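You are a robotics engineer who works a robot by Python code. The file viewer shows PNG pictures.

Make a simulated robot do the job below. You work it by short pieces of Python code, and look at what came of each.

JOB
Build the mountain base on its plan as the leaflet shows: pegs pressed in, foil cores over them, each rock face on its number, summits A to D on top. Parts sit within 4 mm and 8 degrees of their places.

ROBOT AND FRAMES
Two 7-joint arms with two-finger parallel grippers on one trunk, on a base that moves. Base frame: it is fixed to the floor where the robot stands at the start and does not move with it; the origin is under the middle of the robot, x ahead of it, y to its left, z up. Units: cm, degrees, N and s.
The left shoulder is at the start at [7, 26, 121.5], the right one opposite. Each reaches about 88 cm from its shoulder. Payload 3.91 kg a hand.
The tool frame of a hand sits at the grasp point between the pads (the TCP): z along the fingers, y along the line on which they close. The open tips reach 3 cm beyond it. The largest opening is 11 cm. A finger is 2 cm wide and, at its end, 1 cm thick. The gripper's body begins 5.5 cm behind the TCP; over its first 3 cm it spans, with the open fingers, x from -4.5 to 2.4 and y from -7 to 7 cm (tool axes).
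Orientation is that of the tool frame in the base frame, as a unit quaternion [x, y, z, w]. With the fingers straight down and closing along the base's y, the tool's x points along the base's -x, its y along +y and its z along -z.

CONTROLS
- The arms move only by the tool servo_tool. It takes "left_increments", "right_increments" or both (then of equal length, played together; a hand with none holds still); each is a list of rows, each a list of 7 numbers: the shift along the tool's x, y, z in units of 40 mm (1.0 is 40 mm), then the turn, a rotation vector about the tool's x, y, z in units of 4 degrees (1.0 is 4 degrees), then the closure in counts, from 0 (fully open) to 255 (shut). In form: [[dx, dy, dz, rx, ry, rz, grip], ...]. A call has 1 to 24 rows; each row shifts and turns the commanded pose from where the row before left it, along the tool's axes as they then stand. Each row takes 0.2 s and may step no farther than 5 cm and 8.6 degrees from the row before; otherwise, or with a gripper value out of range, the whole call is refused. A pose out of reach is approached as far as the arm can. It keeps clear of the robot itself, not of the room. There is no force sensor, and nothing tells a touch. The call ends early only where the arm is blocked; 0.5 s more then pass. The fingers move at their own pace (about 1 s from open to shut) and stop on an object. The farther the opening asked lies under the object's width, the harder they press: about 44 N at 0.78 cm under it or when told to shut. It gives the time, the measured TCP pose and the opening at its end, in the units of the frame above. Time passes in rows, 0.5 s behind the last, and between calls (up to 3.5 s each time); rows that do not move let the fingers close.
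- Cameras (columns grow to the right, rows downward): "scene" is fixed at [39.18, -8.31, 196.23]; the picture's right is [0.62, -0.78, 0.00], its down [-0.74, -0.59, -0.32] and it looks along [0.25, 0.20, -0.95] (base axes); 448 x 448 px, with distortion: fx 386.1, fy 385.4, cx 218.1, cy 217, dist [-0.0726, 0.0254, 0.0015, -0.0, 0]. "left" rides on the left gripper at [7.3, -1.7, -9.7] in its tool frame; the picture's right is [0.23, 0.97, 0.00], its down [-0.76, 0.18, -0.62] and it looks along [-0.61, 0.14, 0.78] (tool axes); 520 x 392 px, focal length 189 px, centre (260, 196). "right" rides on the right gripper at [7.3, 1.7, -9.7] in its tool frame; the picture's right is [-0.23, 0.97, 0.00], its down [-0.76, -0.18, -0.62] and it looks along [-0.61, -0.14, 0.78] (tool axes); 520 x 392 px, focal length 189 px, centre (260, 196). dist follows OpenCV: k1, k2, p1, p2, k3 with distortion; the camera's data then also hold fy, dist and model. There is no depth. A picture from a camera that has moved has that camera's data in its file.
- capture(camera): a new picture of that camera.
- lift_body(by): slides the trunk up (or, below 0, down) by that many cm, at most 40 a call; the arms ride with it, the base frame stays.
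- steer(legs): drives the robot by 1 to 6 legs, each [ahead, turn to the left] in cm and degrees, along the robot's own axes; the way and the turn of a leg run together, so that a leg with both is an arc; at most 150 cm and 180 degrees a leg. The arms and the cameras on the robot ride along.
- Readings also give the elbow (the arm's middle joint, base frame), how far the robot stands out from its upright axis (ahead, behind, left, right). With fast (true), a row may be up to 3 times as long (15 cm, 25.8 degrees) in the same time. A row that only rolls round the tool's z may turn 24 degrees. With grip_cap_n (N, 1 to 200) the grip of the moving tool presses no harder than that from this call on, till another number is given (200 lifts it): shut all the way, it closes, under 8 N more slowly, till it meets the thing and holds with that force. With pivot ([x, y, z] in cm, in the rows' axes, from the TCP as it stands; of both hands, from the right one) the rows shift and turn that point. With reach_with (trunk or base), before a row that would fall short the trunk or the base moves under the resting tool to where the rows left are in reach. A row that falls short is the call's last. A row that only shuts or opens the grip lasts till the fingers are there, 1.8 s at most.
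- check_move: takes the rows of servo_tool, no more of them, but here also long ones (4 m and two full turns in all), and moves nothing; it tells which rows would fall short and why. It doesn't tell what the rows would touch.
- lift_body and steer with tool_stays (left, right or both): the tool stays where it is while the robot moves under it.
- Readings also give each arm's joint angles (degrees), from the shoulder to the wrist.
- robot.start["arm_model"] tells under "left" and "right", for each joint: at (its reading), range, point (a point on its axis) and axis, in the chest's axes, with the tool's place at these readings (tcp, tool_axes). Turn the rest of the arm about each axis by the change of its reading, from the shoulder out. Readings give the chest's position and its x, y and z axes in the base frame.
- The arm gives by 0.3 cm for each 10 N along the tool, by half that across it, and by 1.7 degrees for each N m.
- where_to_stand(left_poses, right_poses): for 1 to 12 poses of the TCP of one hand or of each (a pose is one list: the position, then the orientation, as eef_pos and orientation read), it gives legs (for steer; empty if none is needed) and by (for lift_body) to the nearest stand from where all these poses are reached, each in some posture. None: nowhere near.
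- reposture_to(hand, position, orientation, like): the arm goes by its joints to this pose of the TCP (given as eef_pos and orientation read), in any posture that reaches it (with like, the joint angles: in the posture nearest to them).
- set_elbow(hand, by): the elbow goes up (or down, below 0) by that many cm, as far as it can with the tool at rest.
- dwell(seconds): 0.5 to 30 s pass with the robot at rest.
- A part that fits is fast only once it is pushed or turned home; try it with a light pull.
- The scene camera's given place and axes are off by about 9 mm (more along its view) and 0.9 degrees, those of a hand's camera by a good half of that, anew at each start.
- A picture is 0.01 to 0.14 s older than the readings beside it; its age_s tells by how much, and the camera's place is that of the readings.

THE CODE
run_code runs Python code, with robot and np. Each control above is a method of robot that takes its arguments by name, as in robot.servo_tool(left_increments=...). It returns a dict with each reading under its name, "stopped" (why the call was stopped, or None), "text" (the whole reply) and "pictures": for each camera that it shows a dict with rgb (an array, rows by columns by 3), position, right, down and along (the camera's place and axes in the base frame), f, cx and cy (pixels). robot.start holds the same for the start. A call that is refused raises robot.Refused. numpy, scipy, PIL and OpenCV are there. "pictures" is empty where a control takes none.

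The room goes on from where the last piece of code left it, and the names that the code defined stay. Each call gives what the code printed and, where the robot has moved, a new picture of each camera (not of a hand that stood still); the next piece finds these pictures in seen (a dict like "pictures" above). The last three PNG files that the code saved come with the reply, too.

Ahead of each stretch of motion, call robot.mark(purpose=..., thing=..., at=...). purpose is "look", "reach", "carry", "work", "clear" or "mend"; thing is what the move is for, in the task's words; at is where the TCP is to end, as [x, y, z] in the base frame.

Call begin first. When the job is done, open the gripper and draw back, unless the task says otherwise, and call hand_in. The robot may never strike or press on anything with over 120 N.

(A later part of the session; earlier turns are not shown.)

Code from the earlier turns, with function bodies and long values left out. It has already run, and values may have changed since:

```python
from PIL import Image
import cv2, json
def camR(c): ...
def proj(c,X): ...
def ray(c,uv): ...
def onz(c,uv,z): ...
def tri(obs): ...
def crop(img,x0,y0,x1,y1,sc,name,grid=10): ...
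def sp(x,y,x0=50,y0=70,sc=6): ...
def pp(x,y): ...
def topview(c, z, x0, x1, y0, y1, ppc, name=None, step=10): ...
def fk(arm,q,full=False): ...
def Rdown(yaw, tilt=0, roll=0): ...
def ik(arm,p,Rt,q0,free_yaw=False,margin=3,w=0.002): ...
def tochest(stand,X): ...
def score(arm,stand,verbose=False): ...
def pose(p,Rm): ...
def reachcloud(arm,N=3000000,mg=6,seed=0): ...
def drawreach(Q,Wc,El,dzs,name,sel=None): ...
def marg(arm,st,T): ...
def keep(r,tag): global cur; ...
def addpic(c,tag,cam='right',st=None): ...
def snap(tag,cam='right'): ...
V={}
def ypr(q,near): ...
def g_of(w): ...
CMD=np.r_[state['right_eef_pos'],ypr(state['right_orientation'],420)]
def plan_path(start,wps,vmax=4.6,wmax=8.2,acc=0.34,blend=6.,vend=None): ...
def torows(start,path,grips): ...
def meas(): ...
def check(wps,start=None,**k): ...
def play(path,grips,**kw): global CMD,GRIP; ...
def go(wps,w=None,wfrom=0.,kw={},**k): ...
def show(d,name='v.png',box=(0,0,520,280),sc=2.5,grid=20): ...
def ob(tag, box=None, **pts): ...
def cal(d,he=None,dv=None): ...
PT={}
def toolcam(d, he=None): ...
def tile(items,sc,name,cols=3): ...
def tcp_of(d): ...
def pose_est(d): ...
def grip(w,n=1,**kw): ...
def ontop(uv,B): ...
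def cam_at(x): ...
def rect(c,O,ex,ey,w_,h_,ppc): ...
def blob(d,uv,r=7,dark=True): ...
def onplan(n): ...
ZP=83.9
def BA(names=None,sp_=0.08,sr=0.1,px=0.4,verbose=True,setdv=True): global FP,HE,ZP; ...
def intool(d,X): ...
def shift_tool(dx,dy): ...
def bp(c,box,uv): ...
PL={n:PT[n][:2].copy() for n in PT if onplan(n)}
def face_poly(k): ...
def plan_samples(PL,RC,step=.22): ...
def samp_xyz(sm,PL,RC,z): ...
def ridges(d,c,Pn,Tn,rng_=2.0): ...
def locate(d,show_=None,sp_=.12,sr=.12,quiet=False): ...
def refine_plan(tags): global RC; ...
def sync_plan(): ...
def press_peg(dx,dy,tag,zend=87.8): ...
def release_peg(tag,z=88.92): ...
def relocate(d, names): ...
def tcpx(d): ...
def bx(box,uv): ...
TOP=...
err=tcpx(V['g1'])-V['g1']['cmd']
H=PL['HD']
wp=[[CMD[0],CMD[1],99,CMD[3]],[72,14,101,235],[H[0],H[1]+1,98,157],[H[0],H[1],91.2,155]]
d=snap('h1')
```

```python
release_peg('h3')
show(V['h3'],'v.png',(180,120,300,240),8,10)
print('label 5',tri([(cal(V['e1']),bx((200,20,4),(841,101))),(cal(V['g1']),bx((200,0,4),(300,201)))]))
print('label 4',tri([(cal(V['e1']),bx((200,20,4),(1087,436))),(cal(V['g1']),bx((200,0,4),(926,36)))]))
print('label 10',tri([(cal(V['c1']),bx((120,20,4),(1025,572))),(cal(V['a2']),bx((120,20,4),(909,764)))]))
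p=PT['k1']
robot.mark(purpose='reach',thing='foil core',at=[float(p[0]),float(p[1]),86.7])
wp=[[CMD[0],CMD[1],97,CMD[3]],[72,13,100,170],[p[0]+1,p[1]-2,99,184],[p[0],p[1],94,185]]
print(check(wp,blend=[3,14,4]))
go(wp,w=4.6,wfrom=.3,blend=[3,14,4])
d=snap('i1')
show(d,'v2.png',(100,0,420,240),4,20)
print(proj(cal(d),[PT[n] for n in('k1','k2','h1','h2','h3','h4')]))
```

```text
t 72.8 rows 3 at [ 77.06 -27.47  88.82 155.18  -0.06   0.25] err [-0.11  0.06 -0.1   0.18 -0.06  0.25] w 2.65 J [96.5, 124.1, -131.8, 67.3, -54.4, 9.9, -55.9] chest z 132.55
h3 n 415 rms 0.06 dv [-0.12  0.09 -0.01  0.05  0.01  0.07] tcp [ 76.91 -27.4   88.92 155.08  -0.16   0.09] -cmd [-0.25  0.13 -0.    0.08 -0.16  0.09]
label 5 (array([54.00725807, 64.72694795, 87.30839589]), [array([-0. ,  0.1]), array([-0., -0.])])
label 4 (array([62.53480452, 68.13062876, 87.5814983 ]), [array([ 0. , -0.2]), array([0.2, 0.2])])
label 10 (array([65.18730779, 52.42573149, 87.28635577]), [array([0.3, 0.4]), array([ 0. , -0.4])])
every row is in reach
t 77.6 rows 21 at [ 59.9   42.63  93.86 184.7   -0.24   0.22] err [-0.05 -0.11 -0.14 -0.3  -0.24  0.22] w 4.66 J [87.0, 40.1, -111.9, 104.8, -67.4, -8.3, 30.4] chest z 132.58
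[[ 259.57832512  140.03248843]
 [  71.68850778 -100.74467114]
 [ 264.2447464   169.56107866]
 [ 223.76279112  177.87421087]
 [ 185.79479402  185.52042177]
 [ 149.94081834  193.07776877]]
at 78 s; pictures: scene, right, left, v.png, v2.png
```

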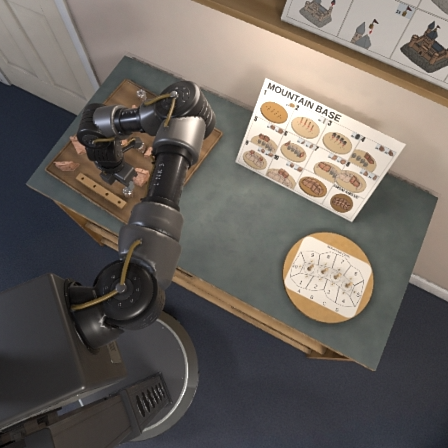

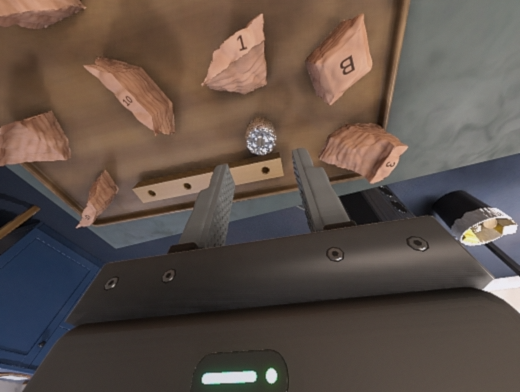

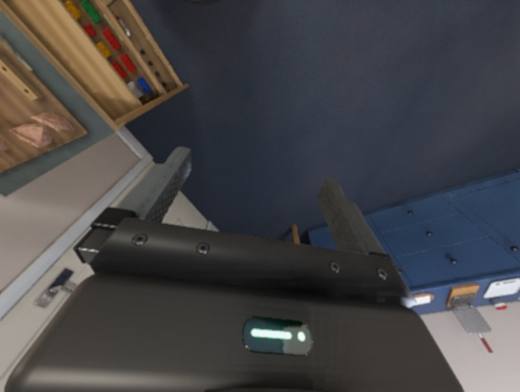

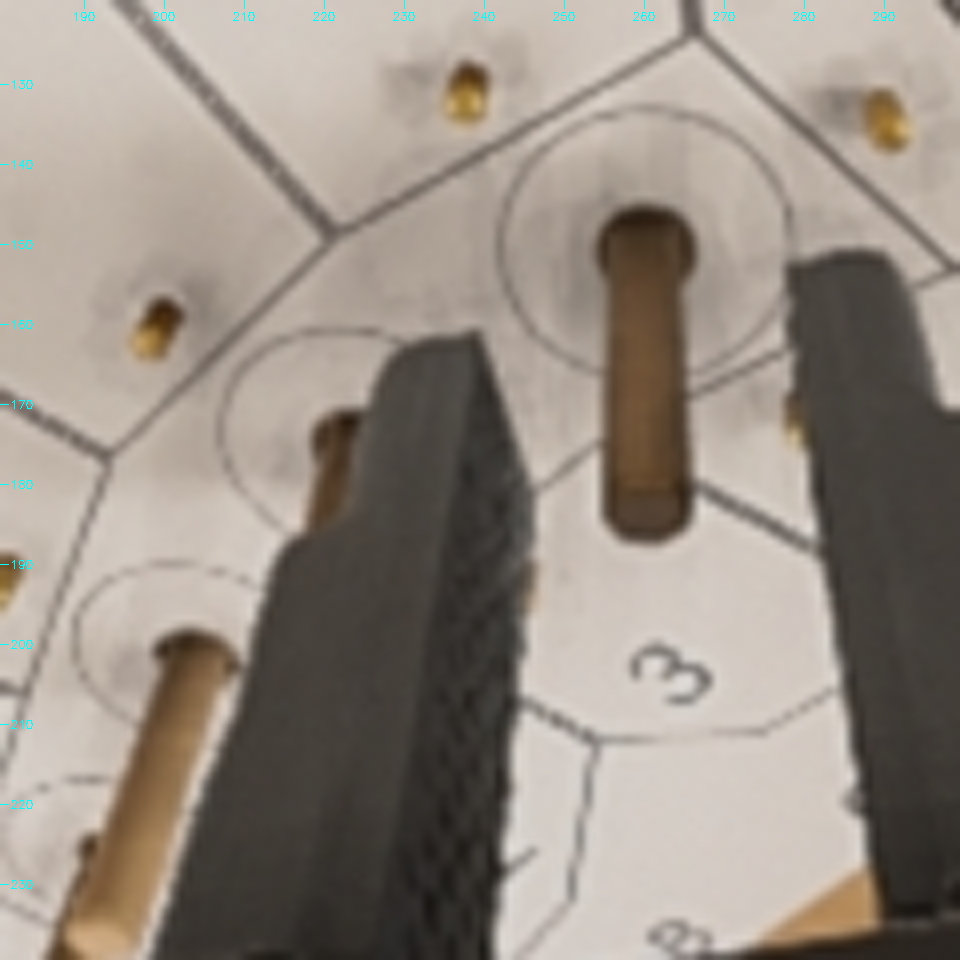

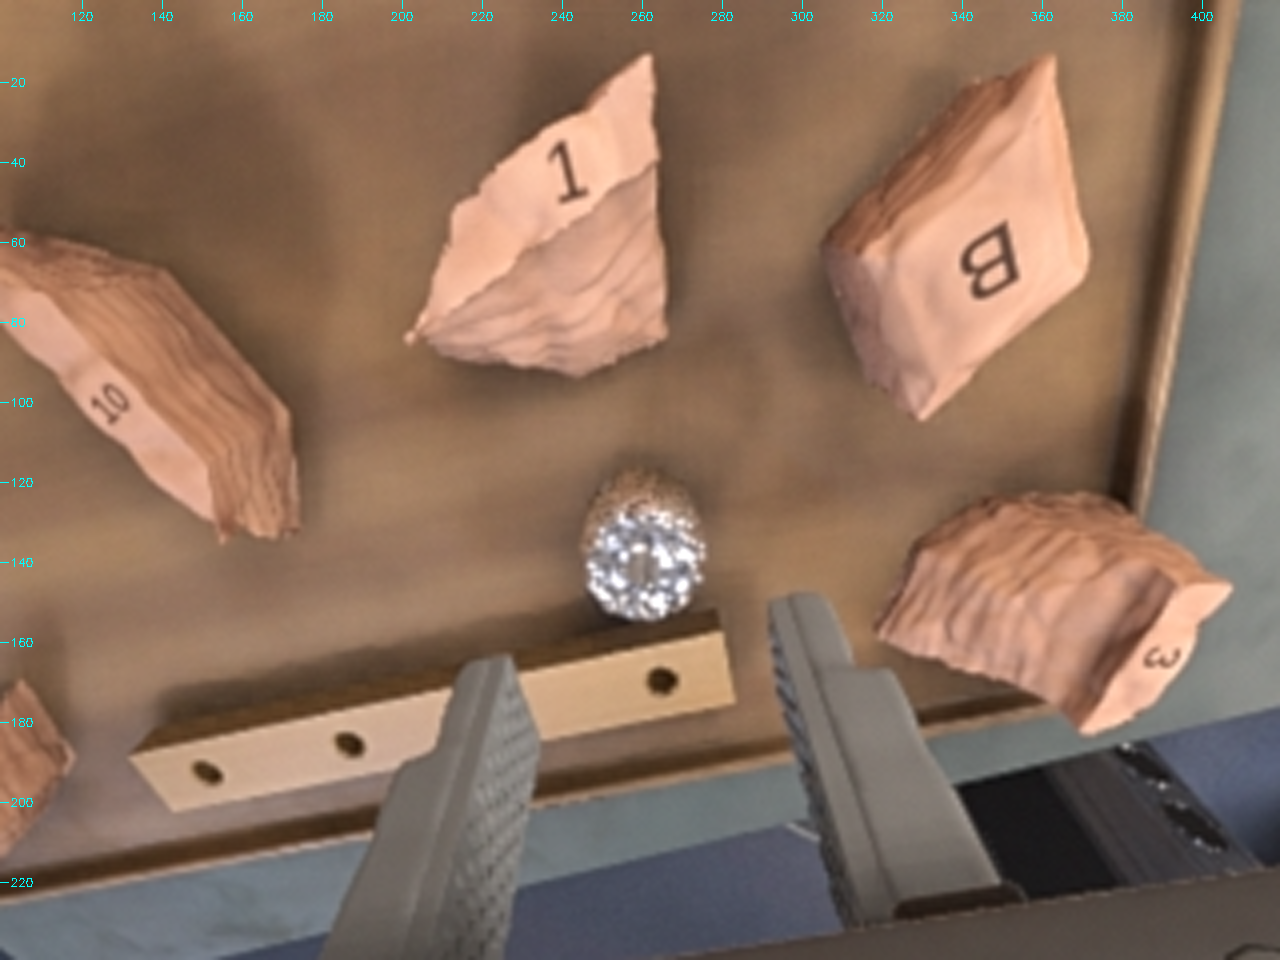

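```python
ob('i1',(100,0,4),h1=(662,681),h3=(349,744),h4=(208,772),k1=(643,565),rk1=(735,702),rk2=(720,630),rk3=(171,810),B=(989,261),L10=(110,403),L3=(1162,657))
ob('c1',(120,20,4),L10=(1025,572));ob('a2',(120,20,4),L10=(909,764),L3=(100,637))
ob('e1',(200,20,4),L5=(841,101),L4=(1087,436));ob('g1',(200,0,4),L5=(300,201),L4=(926,36))
BA();sync_plan()
def zat(c,uv,xy):
    d_=ray(c,uv)[0];t=((np.array(xy)-c['position'][:2])@d_[:2])/(d_[:2]@d_[:2]);return (c['position']+t*d_).round(2)
print('floor',zat(cal(V['i1']),bx((100,0,4),(716,609)),PT['rk2'][:2]),zat(cal(V['a1']),bx((210,70,8),(91,176)),PT['rk1'][:2]),zat(cal(V['a1']),bx((210,70,8),(1148,101)),PT['rk3'][:2]),PT['rk1'],PT['L3'],PT['B'])
err=tcpx(V['i1'])-V['i1']['cmd'];print('err',err.round(2));err[3:]=0
go([np.r_[PT['k1'][:2],86.8,185,0,0]-err])
d=snap('i2')
show(d,'v.png',(210,130,320,230),8,10)
```

```text
HE [-0.12  0.02  0.27 -0.34  0.03 -0.03] sd [0.03 0.09 0.13 0.11 0.09 0.1 ] finger [0.92 2.93 0.12] cam in tool [ 7.15  1.54 -9.5 ] ZP 83.93
a1 dv [-0.   -0.1  -0.05 -0.01 -0.08 -0.03] rms 0.2 []
a2 dv [ 0.    0.07  0.02  0.01  0.   -0.02] rms 0.17 []
a3 dv [ 0.08 -0.06  0.03 -0.02 -0.03 -0.01] rms 0.17 []
b2 dv [-0.   -0.    0.01 -0.02 -0.02  0.06] rms 0.17 []
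b3 dv [ 0.    0.01 -0.01  0.01  0.01 -0.06] rms 0.12 []
c1 dv [ 0.15 -0.04  0.02 -0.01  0.05  0.02] rms 0.22 []
c2 dv [-0.05 -0.03  0.01  0.   -0.01  0.  ] rms 0.16 []
e1 dv [-0.03 -0.   -0.04  0.05 -0.01  0.01] rms 0.23 []
e2 dv [-0.03  0.01 -0.03  0.01  0.    0.  ] rms 0.14 []
g1 dv [-0.07  0.1   0.01  0.01  0.   -0.01] rms 0.15 []
g2 dv [-0.07 -0.02  0.01 -0.02 -0.02 -0.01] rms 0.14 []
i1 dv [ 0.05  0.    0.    0.02 -0.02 -0.02] rms 0.26 []
r0 dv [ 0.04  0.03  0.01 -0.02 -0.    0.11] rms 0.23 []
stand1 dv [-0.03  0.04  0.01 -0.02  0.06  0.01] rms 0.21 []
p1 [55.68 42.78 88.47] [0.07 0.04 0.17]
p2 [55.25 47.77 88.45] [0.04 0.04 0.15]
p3 [54.83 52.75 88.43] [0.04 0.04 0.15]
p4 [54.42 57.73 88.45] [0.05 0.05 0.15]
k1 [59.94 42.71 85.79] [0.05 0.04 0.15]
k2 [74.48 50.68 85.68] [0.14 0.07 0.19]
HA [ 74.58 -15.95  83.93] [0.08 0.07 0.22]
HB [ 76.34 -19.67  83.93] [0.08 0.09 0.22]
HC [ 77.36 -23.52  83.93] [0.08 0.12 0.22]
HD [ 77.22 -27.58  83.93] [0.08 0.15 0.22]
floor [57.1  40.95 82.85] [54.66 40.72 82.78] [53.   59.65 82.79] [54.65622591 40.69117707 84.10083196] [57.25898444 31.43439845 88.43277019] [65.119021   35.73171198 87.00980181]
err [-0.01 -0.11 -0.2  -0.29 -0.23  0.05]
t 78.9 rows 4 at [ 59.89  42.65  88.74 184.57  -0.55   2.27] err [-0.06 -0.17  1.74 -0.43 -0.55  2.27] w 4.55 J [80.5, 39.2, -113.5, 99.2, -60.0, -13.0, 25.1] chest z 132.78
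at 79 s; pictures: scene, right, left, v.png
```

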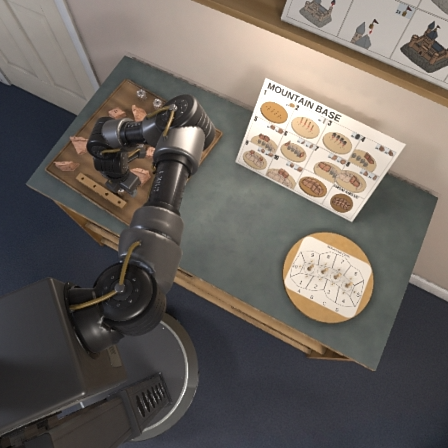

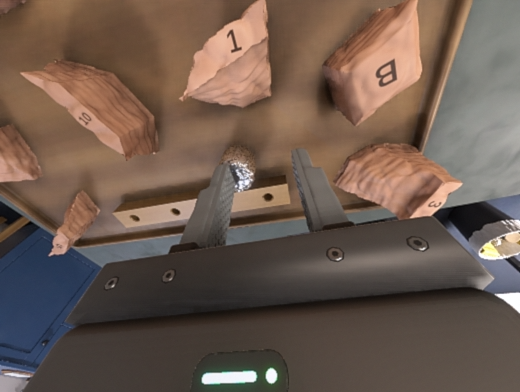

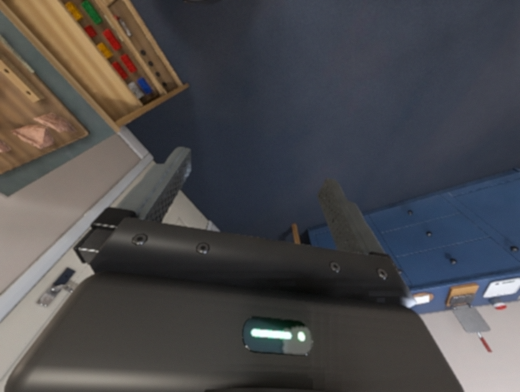

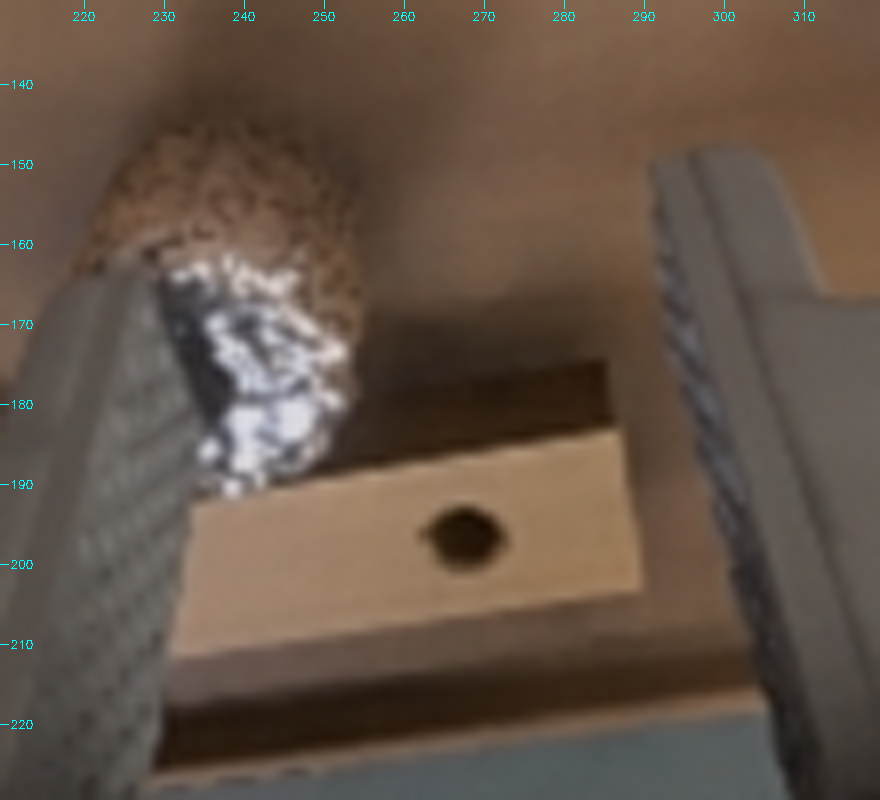

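```python
robot.mark(purpose='mend',thing='foil core',at=[59.9,42.8,91])
x=CMD.copy();x[2]=91.2
go([x])
d=snap('i3')
show(d,'v.png',(190,110,320,220),8,10)
print(proj(cal(d),[PT[n] for n in('k1','h1','h3','h4')]))
```

```text
t 80.0 rows 3 at [ 59.95  42.5   91.08 184.59  -0.23   0.11] err [-0.   -0.32 -0.12 -0.41 -0.23  0.11] w 4.64 J [83.5, 39.3, -112.4, 101.7, -64.8, -10.3, 28.0] chest z 132.67
[[259.78997387 151.53459879]
 [265.03758685 181.45541096]
 [179.02298015 197.94806444]
 [140.1934596  205.51293829]]
at 80 s; pictures: scene, right, left, v.png
```

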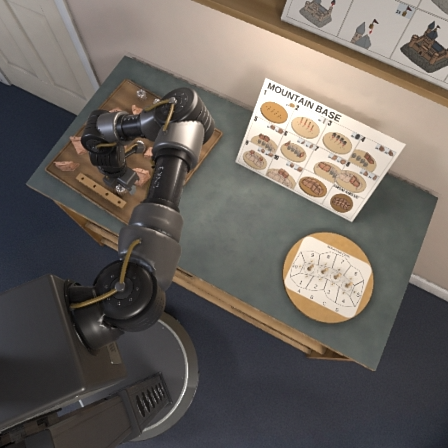

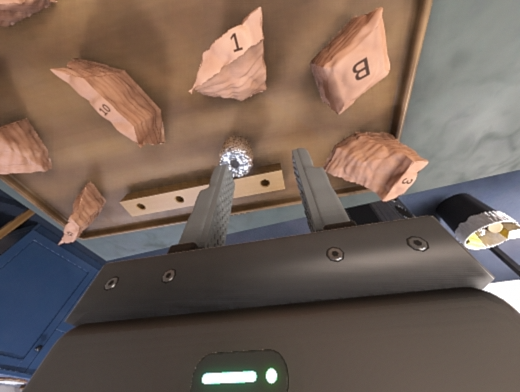

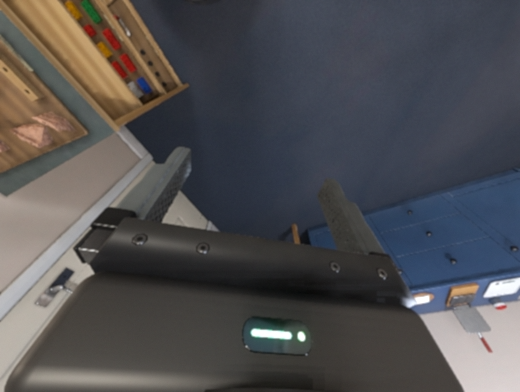

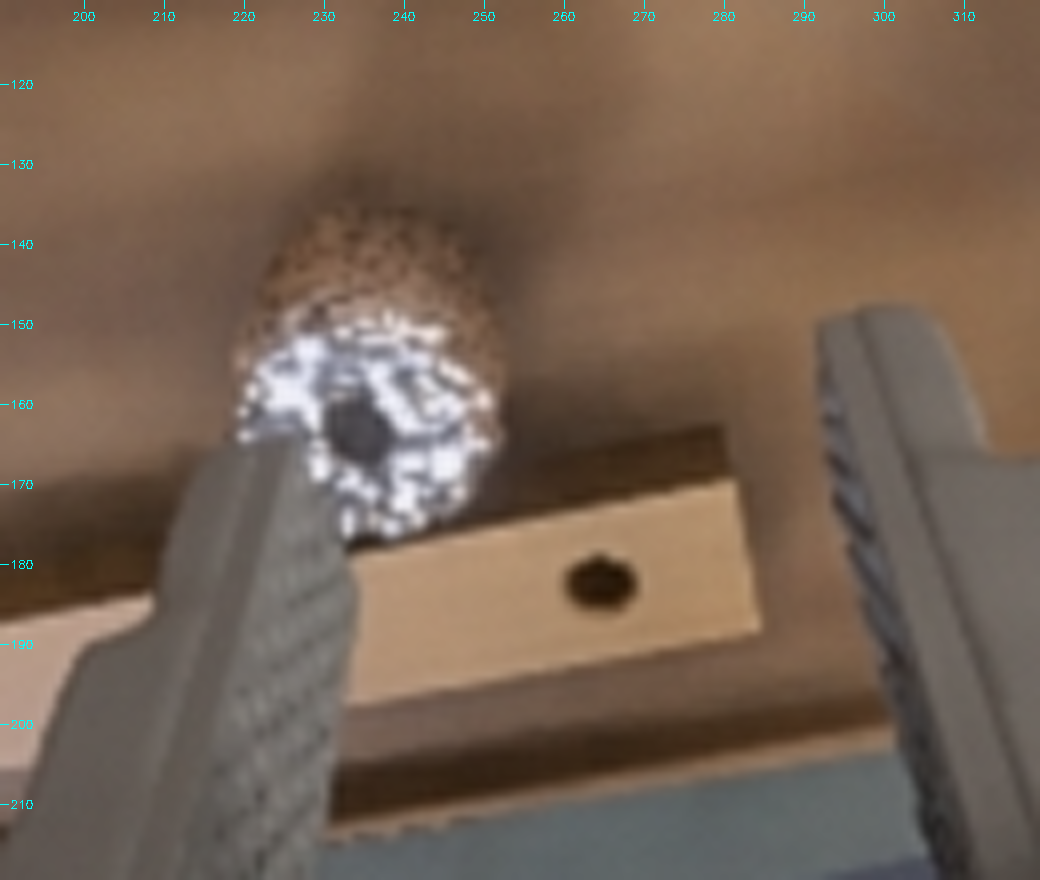

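```python
ob('i3',(190,110,8),h1=(601,583),rk1=(761,631),rk2=(734,480))
print(relocate(V['i3'],['h1','rk1','rk2'])-V['i3']['cmd'])
k=onz(cal(V['i3']),bx((190,110,8),(359,430)),85.79)[0];print(k,k-PT['k1'])
err=tcpx(V['i3'])-V['i3']['cmd'];err[3:]=0
go([np.r_[k[:2],89.5,185,0,0]-err],w=5)
d=snap('i4')
show(d,'v.png',(210,130,320,230),8,10)
```

```text
[-0.03842583 -0.2779464  -0.08668379 -0.34473933 -0.25615937  0.0798196 ]
[59.30264683 45.03006211 85.79      ] [-0.63651482  2.31859463  0.00432541]
t 81.0 rows 3 at [ 59.29  45.23  89.5  184.7   -0.12   0.11] err [-0.05 -0.08 -0.09 -0.3  -0.12  0.11] w 5.05 J [81.7, 34.9, -112.1, 95.2, -63.8, -9.3, 26.4] chest z 132.68
at 81 s; pictures: scene, right, v.png
```

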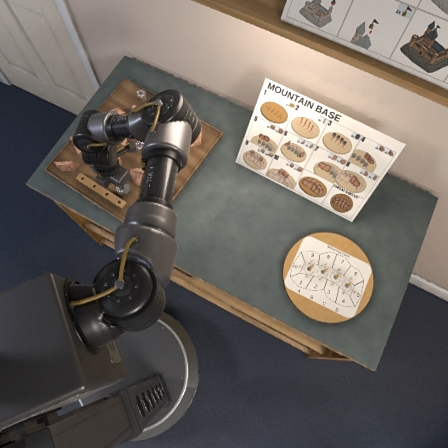

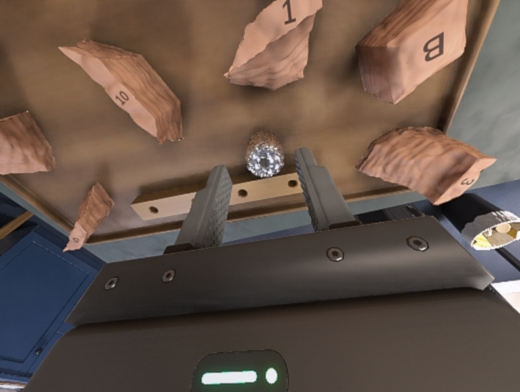

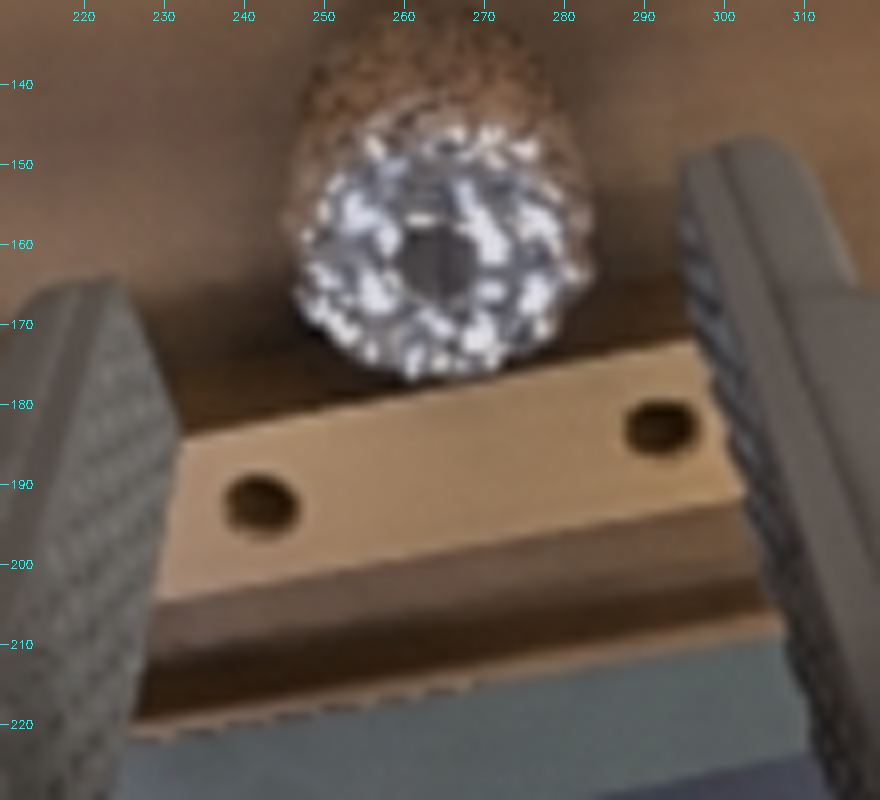

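```python
def tool_xy(uv,zt): return onz(toolcam(None),uv,zt)[0]
x=tcpx(V['i4']);k=tool_xy(bx((210,130,8),(438,262)),x[2]-85.79);print(k,x)
s_=shift_tool(k[0],k[1])
robot.mark(purpose='reach',thing='foil core',at=[59.3,45,86.85])
go([CMD+np.r_[s_[:2],86.85-x[2],0,0,0]],vmax=2.)
d=snap('i5')
print(abs(meas()[2]-CMD[2]))
assert abs(meas()[2]-CMD[2])<.45
grip(0,grip_cap_n=15)
d=snap('i6')
tile([(V[t]['rgb'],220,140,90,90) for t in('i5','i6')],7,'v.png',2)
```

```text
[-0.02858878  0.24565492  3.66845076] [ 59.21560978  45.30007267  89.45845076 184.77053157  -0.19775642   0.12023855]
t 82.0 rows 4 at [ 59.35  44.98  86.95 184.7   -0.23  -0.01] err [ 0.02 -0.08 -0.03 -0.3  -0.23 -0.01] w 5.05 J [78.7, 34.3, -112.6, 92.2, -61.3, -10.6, 24.1] chest z 132.68
0.028233032795924373
t 83.8 rows 1 at [ 59.33  45.01  87.   185.04  -0.23  -0.01] err [-0.   -0.05  0.02  0.04 -0.23 -0.01] w 3.12 J [78.7, 34.2, -112.6, 92.2, -61.4, -10.5, 23.8] chest z 132.68
at 84 s; pictures: scene, right, v.png
```

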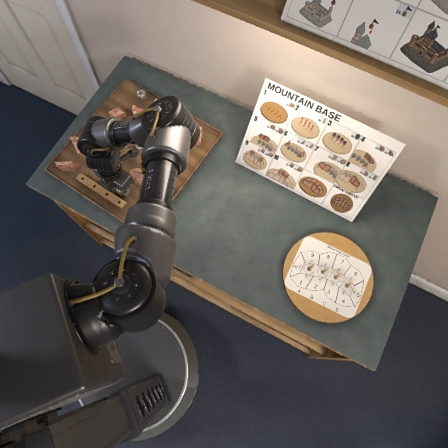

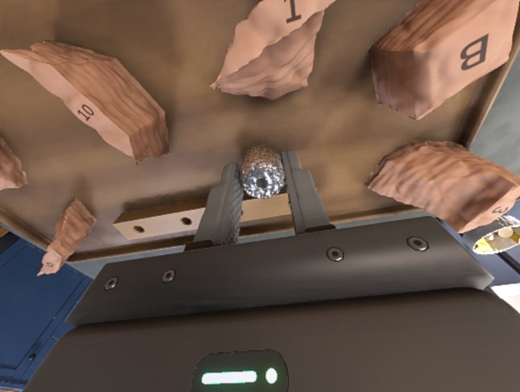

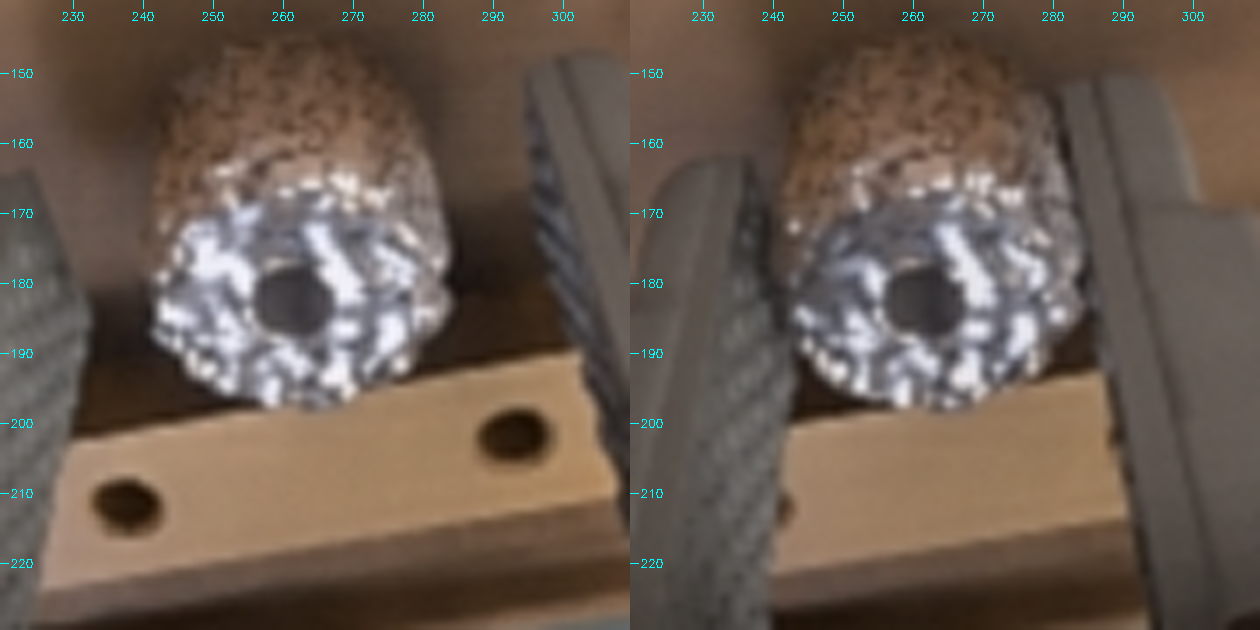

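```python
ob('i5',(220,140,7),h1=(514,436),h2=(127,506));x=relocate(V['i5'],['h1','h2']);print(x)
CZ=x[2]-85.79;print('core top in tool',tool_xy((261.7,182.6),CZ))
for t in('b2','b3','b4','b8','d1','d3','f1','f2','f3','h1','h3'): locate(V[t],quiet=True)
refine_plan(['b2','b3','b4','b8','d1','d3','f1','f2','f3','h1','h3'])
for t in('b2','b3','b4','b8','d1','d3','f1','f2','f3','h1','h3'): locate(V[t])
TOP['A'].append(('h1',bx((170,200,12),(233,522))))
PEG={k:tri([(cal(V[t]),u) for t,u in o])[0] for k,o in TOP.items()}
PEG['D']=onz(cal(V['h3']),bx((180,120,8),(647,517)),88.33)[0]
for k in PEG: print(k,PEG[k].round(2),PL['H'+k].round(2))
H=PEG['A']
robot.mark(purpose='carry',thing='foil core',at=[float(H[0]),float(H[1]),88.0])
wp=[[CMD[0],CMD[1],98,CMD[3]],[72,14,100,150],[H[0],H[1]+1,98,112],[H[0],H[1],93.2,110]]
print(check(wp,blend=[4,14,4]))
go(wp,blend=[4,14,4])
d=snap('j1');locate(d)
print('peg top in tool',intool(d,H).round(2))
tile([(V[t]['rgb'],220,120,90,100) for t in('i6','j1')],7,'v.png',2)
```

```text
[ 59.40244456  45.02084547  86.98925918 184.62889146  -0.28292266  -0.04988454]
core top in tool [-0.18855919 -0.01640509  1.19925918]
RC 1.51 moved 0.1
b2 n 598 rms 0.05 dv [ 0.02 -0.06 -0.03  0.04 -0.13  0.08] tcp [ 75.   -15.47  98.88 234.86  -0.19   0.01] -cmd [-0.    0.03 -0.12 -0.14 -0.19  0.01]
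b3 n 600 rms 0.05 dv [-0.01  0.02 -0.04  0.04  0.11 -0.09] tcp [ 74.47 -16.    92.13 205.02   0.06  -0.17] -cmd [-0.08 -0.05 -0.07  0.02  0.06 -0.17]
b4 n 583 rms 0.04 dv [-0.02  0.04 -0.04  0.01 -0.05 -0.01] tcp [ 74.67 -15.81  90.33 204.79   0.04  -0.1 ] -cmd [-0.02  0.03 -0.12 -0.21  0.04 -0.1 ]
b8 n 592 rms 0.05 dv [-0.08  0.14  0.01  0.03 -0.11 -0.05] tcp [ 74.58 -15.87  88.92 204.86   0.02  -0.02] -cmd [-0.05  0.07 -0.03 -0.14  0.02 -0.02]
d1 n 562 rms 0.04 dv [-0.14 -0.04 -0.03 -0.01 -0.13 -0.03] tcp [ 76.33 -19.55  90.74 229.99   0.18   0.13] -cmd [-0.04  0.11 -0.16 -0.01  0.18  0.13]
d3 n 515 rms 0.04 dv [-0.12  0.01 -0.01 -0.02 -0.1   0.06] tcp [ 76.24 -19.79  88.87 229.83  -0.23  -0.02] -cmd [-0.05  0.1  -0.05 -0.17 -0.23 -0.02]
f1 n 460 rms 0.04 dv [-0.    0.01 -0.12  0.04 -0.02 -0.05] tcp [ 77.33 -23.57  91.08 259.99   0.06  -0.25] -cmd [-0.04 -0.07 -0.12 -0.01  0.06 -0.25]
f2 n 443 rms 0.03 dv [-0.24 -0.   -0.06  0.01  0.14  0.21] tcp [ 77.23 -23.55  88.78 259.97   0.14  -0.81] -cmd [-0.12  0.05  1.08 -0.03  0.14 -0.81]
f3 n 469 rms 0.03 dv [-0.09 -0.01  0.04  0.11 -0.17 -0.03] tcp [ 77.23 -23.63  88.93 259.96   0.1    0.09] -cmd [-0.12 -0.03  0.01 -0.04  0.1   0.09]
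h1 n 465 rms 0.04 dv [-0.02  0.02 -0.07  0.03 -0.04  0.1 ] tcp [ 77.15 -27.5   91.26 155.06  -0.02  -0.08] -cmd [-0.07  0.06  0.06  0.06 -0.02 -0.08]
h3 n 419 rms 0.05 dv [-0.12  0.09 -0.03  0.04  0.04  0.08] tcp [ 76.91 -27.41  88.9  155.1   -0.14   0.07] -cmd [-0.26  0.12 -0.02  0.1  -0.14  0.07]
A [ 74.6  -15.88  88.34] [ 74.59 -15.97]
B [ 76.3  -19.72  88.35] [ 76.34 -19.67]
C [ 77.3  -23.53  88.34] [ 77.37 -23.51]
D [ 77.06 -27.44  88.33] [ 77.23 -27.57]
every row is in reach
t 88.1 rows 19 at [ 74.86 -15.92  93.09 110.2    0.09  -0.07] err [ 0.26 -0.04 -0.11  0.2   0.09 -0.07] w 3.12 J [84.3, 124.4, -119.2, 97.6, -56.1, -0.8, 13.5] chest z 132.53
j1 n 367 rms 0.06 dv [-0.01 -0.   -0.06 -0.06  0.07  0.06] tcp [ 74.6  -15.86  93.08 110.09   0.06  -0.31] -cmd [-0.    0.01 -0.12  0.09  0.06 -0.31]
peg top in tool [ 0.02 -0.02  4.73]
at 88 s; pictures: scene, right, v.png
```

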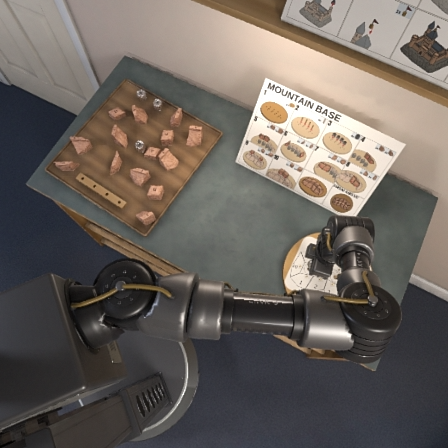

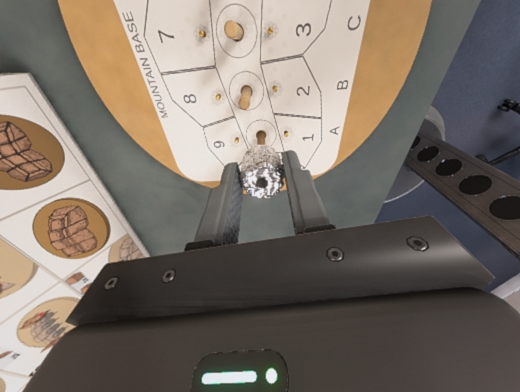

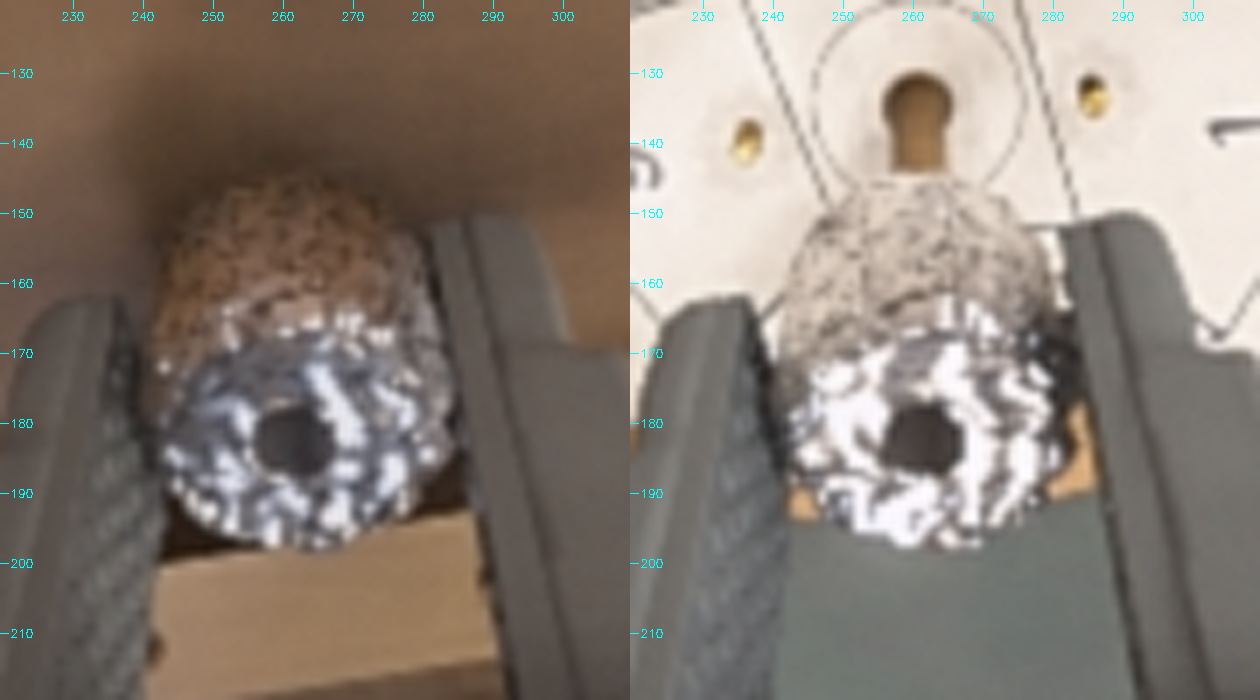

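```python
s_=shift_tool(.14,0);x=CMD+np.r_[s_,0,0,0]
play(np.array([x-[0,0,dz,0,0,0] for dz in(.2,.6,1.,1.45)]),[255]*4)
d=snap('j2');locate(d)
tile([(V[t]['rgb'],220,120,90,100) for t in('j1','j2')],7,'v.png',2)
```

```text
t 89.1 rows 4 at [ 74.64 -16.06  91.64 110.2    0.03  -0.16] err [-0.01 -0.05 -0.11  0.2   0.03 -0.16] w 3.12 J [85.8, 123.7, -122.6, 96.3, -54.0, -1.3, 12.8] chest z 132.53
j2 n 353 rms 0.06 dv [-0.19 -0.01 -0.01  0.11  0.02  0.13] tcp [ 74.45 -16.03  91.72 110.15   0.17  -0.25] -cmd [-0.2  -0.03 -0.03  0.15  0.17 -0.25]
at 89 s; pictures: scene, right, v.png
```

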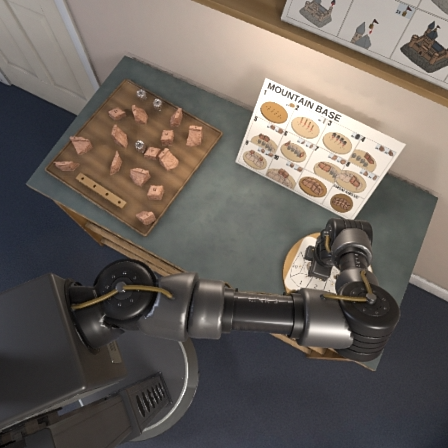

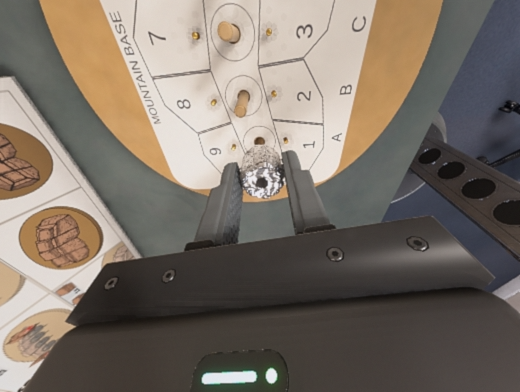

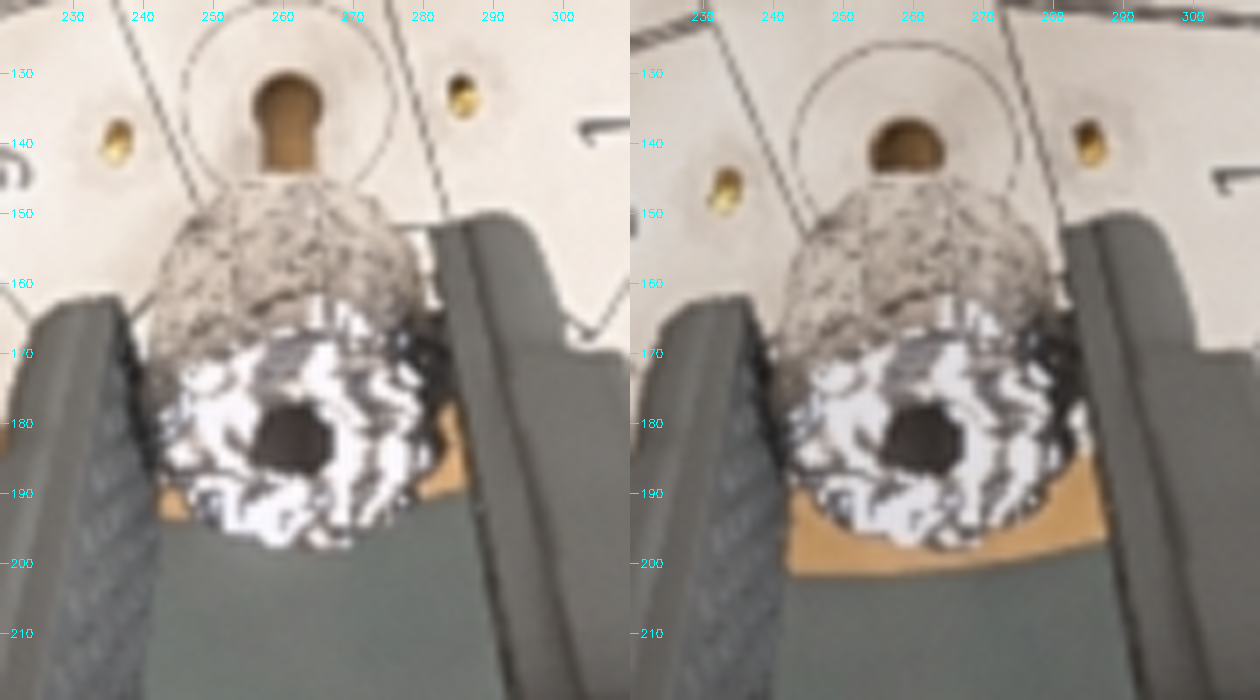

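```python
k=intool(V['j2'],np.r_[(PEG['A'][:2]+PL['HA'])/2,86]);print(k)
s_=shift_tool(k[0]+.13,k[1])*.8;x=CMD+np.r_[s_,0,0,0]
play(np.array([np.r_[x[:2],z,x[3:]] for z in(91.1,90.1,89.1,88.4,88.0)]),[255]*5)
d=snap('j3');locate(d)
tile([(V[t]['rgb'],220,120,90,100) for t in('j2','j3')],7,'v.png',2)
```

```text
[-0.03734584 -0.20147704  5.7204654 ]
t 90.5 rows 5 at [ 74.86 -16.22  88.09 110.2   -0.07  -0.09] err [ 0.03 -0.2   0.09  0.2  -0.07 -0.09] w 3.11 J [91.5, 121.7, -131.1, 91.9, -50.2, -1.9, 11.1] chest z 132.26
j3 n 299 rms 0.05 dv [-0.11 -0.05  0.03  0.    0.12  0.13] tcp [ 74.65 -16.11  88.17 110.12  -0.01  -0.21] -cmd [-0.18 -0.09  0.17  0.12 -0.01 -0.21]
at 91 s; pictures: scene, right, v.png
```

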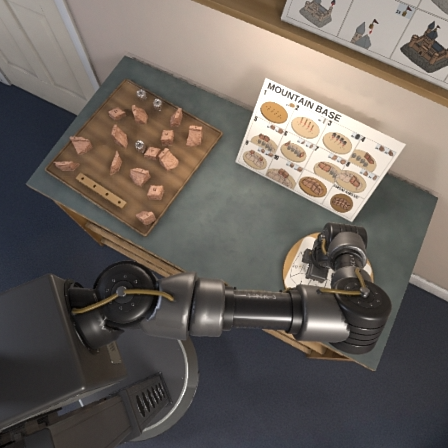

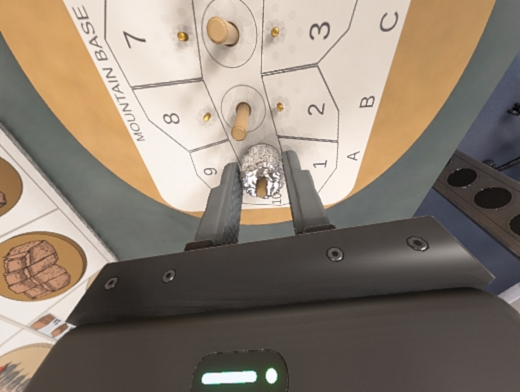

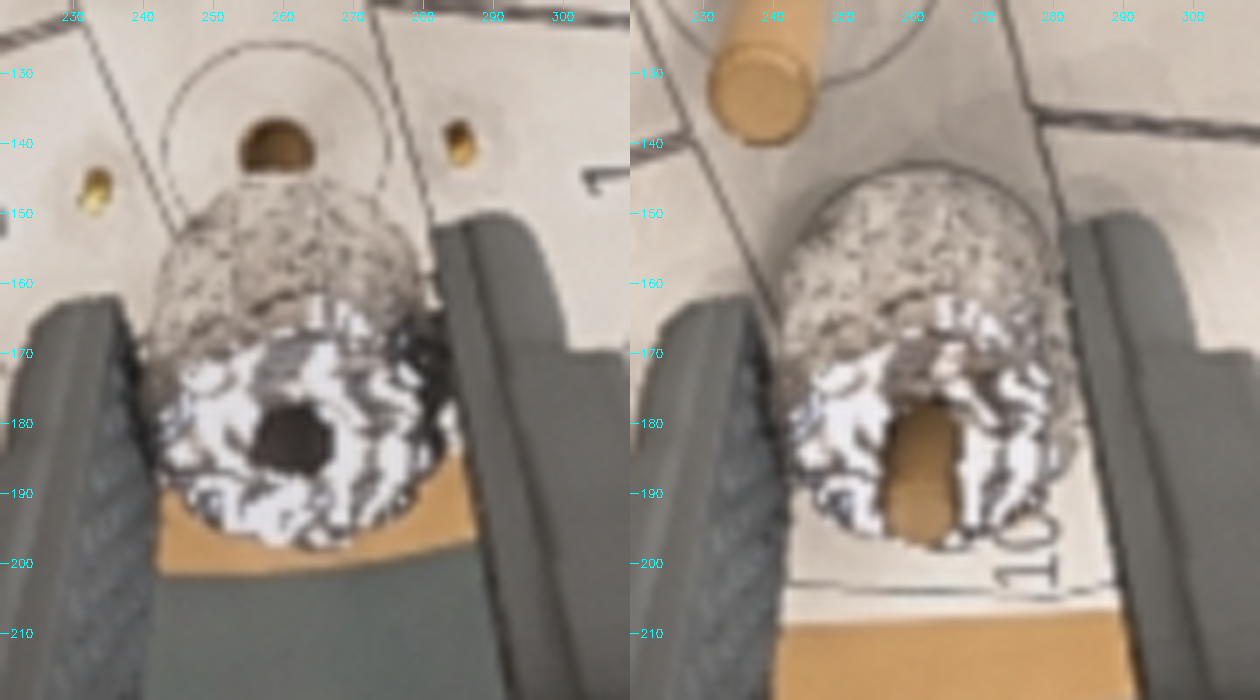

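```python
def let_go(w,thing,tag,up=0.,n=1):
    robot.mark(purpose='clear',thing=thing,at=[float(CMD[0]),float(CMD[1]),96])
    x=CMD+[0,0,up,0,0,0]
    play(np.array([x]*n),[g_of(w)]*n)
    d=snap(tag);locate(d);return d
let_go(4.6,'foil core','j4')
p=PT['k2']
robot.mark(purpose='reach',thing='foil core',at=[float(p[0]),float(p[1]),86.9])
wp=[[CMD[0],CMD[1],97,CMD[3]],[73,12,100,100],[75.5,41,98,90]]
print(check(wp+[[p[0],p[1],94,90],[p[0],p[1],86.9,90]],blend=[3,14,4,3]))
go(wp,w=5,wfrom=.3,blend=[3,14])
d=snap('k1')
show(V['j4'],'v.png',(210,120,320,220),7,10)
show(d,'v2.png',(80,0,440,240),3.7,20)
```

```text
t 91.3 rows 1 at [ 74.96 -16.24  87.83 110.2   -0.    -0.  ] err [ 0.13 -0.22 -0.17  0.2  -0.   -0.  ] w 4.63 J [91.7, 121.7, -131.5, 92.0, -50.0, -2.2, 11.2] chest z 132.25
j4 n 308 rms 0.05 dv [-0.1  -0.02 -0.13  0.04  0.02  0.15] tcp [ 74.71 -16.11  87.91 110.15  -0.06  -0.2 ] -cmd [-0.12 -0.09 -0.09  0.15 -0.06 -0.2 ]
every row is in reach
t 95.2 rows 17 at [75.51 40.88 97.83 89.92 -0.08  0.08] err [ 0.01 -0.12 -0.17 -0.08 -0.08  0.08] w 5.01 J [90.8, 49.8, -109.4, 83.8, -71.4, 2.4, 96.0] chest z 132.42
at 95 s; pictures: scene, right, v.png, v2.png
```

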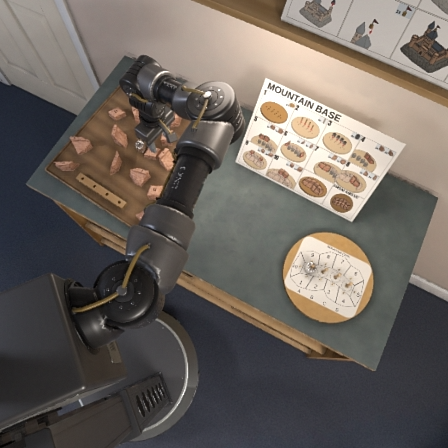

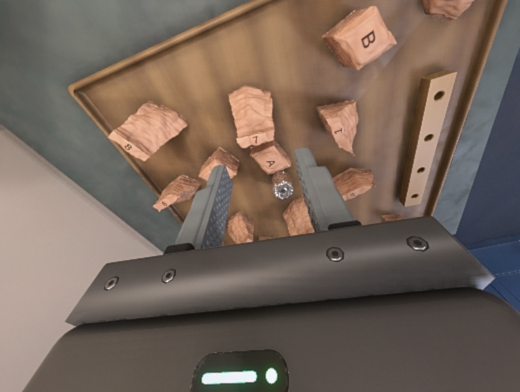

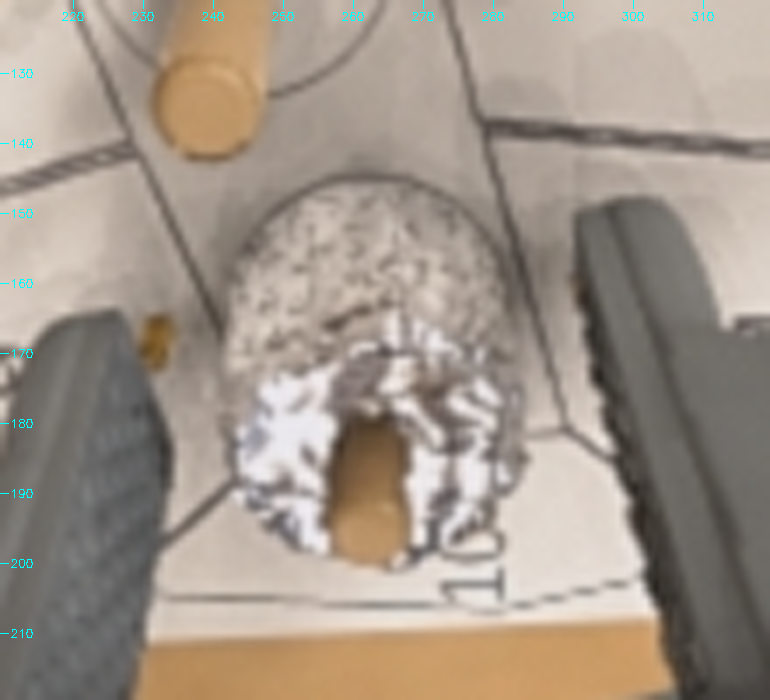

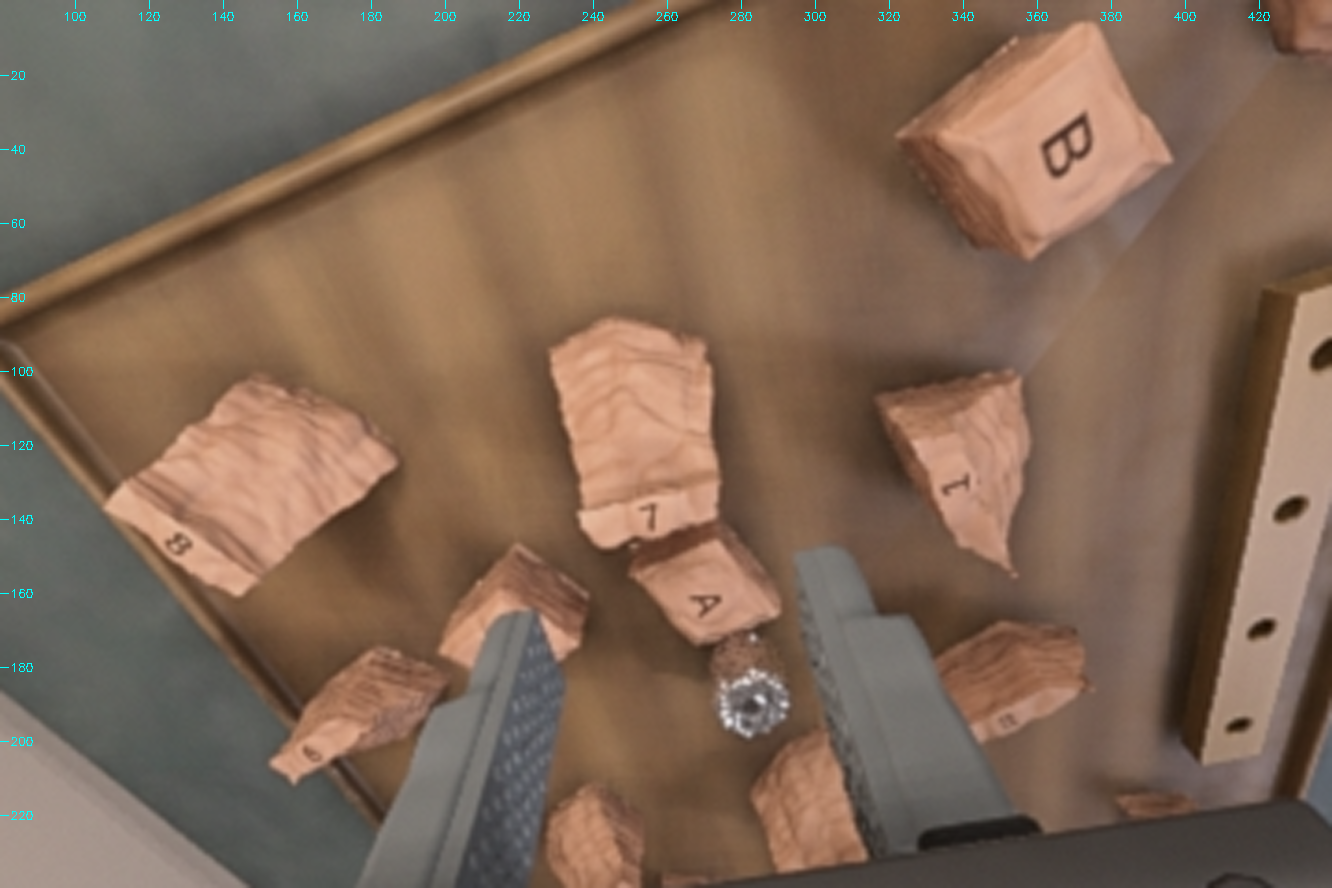

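```python
ob('k1',(80,0,3.7),k2=(753,705),h2=(1290,509),h3=(1261,629),h4=(1239,725),B=(1067,146),L10=(1003,720),L7=(650,516),L8=(178,545),A=(706,604),L1=(956,486),L96=(312,754))
ob('i1',(100,0,4),L1=(570,172))
BA(verbose=False);sync_plan();print(PT['k2'],PT['L1'],PT['L10'],PT['B'])
ZT=82.8
def fingers_on(im,x0,x1,y0,y1,ppc,x,w,th=1.8,col=(0,255,0)):
    Rt=Rdown(*x[3:])
    for s in(-1,1):
        c=np.array([[-1,s*w/2,0],[1,s*w/2,0],[1,s*(w/2+th),0],[-1,s*(w/2+th),0]])@Rt.T+x[:3]
        cv2.polylines(im,[np.c_[(y1-c[:,1])*ppc,(x1-c[:,0])*ppc].astype(np.int32)],True,col,1)
ims=[]
for c,z in((cal(V['k1']),82.8),(cal(V['g1']),82.8),(cal(V['k1']),87),(cal(V['c1']),87)):
    im=topview(c,z,63,86,39,64,25,None,5);fingers_on(im,63,86,39,64,25,np.r_[PT['k2'],90,0,0],5);ims.append(im)
Image.fromarray(np.vstack([np.hstack(ims[:2]),np.hstack(ims[2:])])).save('v.png')
```

```text
HE [-0.13  0.02  0.23 -0.39  0.02 -0.02] sd [0.03 0.09 0.12 0.1  0.09 0.09] finger [0.93 2.93 0.14] cam in tool [ 7.18  1.54 -9.53] ZP 83.98
[74.34787314 50.69200922 85.81131111] [67.413483   42.83518825 87.54875267] [65.29642404 52.44910049 87.18805699] [65.0985587  35.71824737 87.07582302]
at 95 s; pictures: v.png
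```

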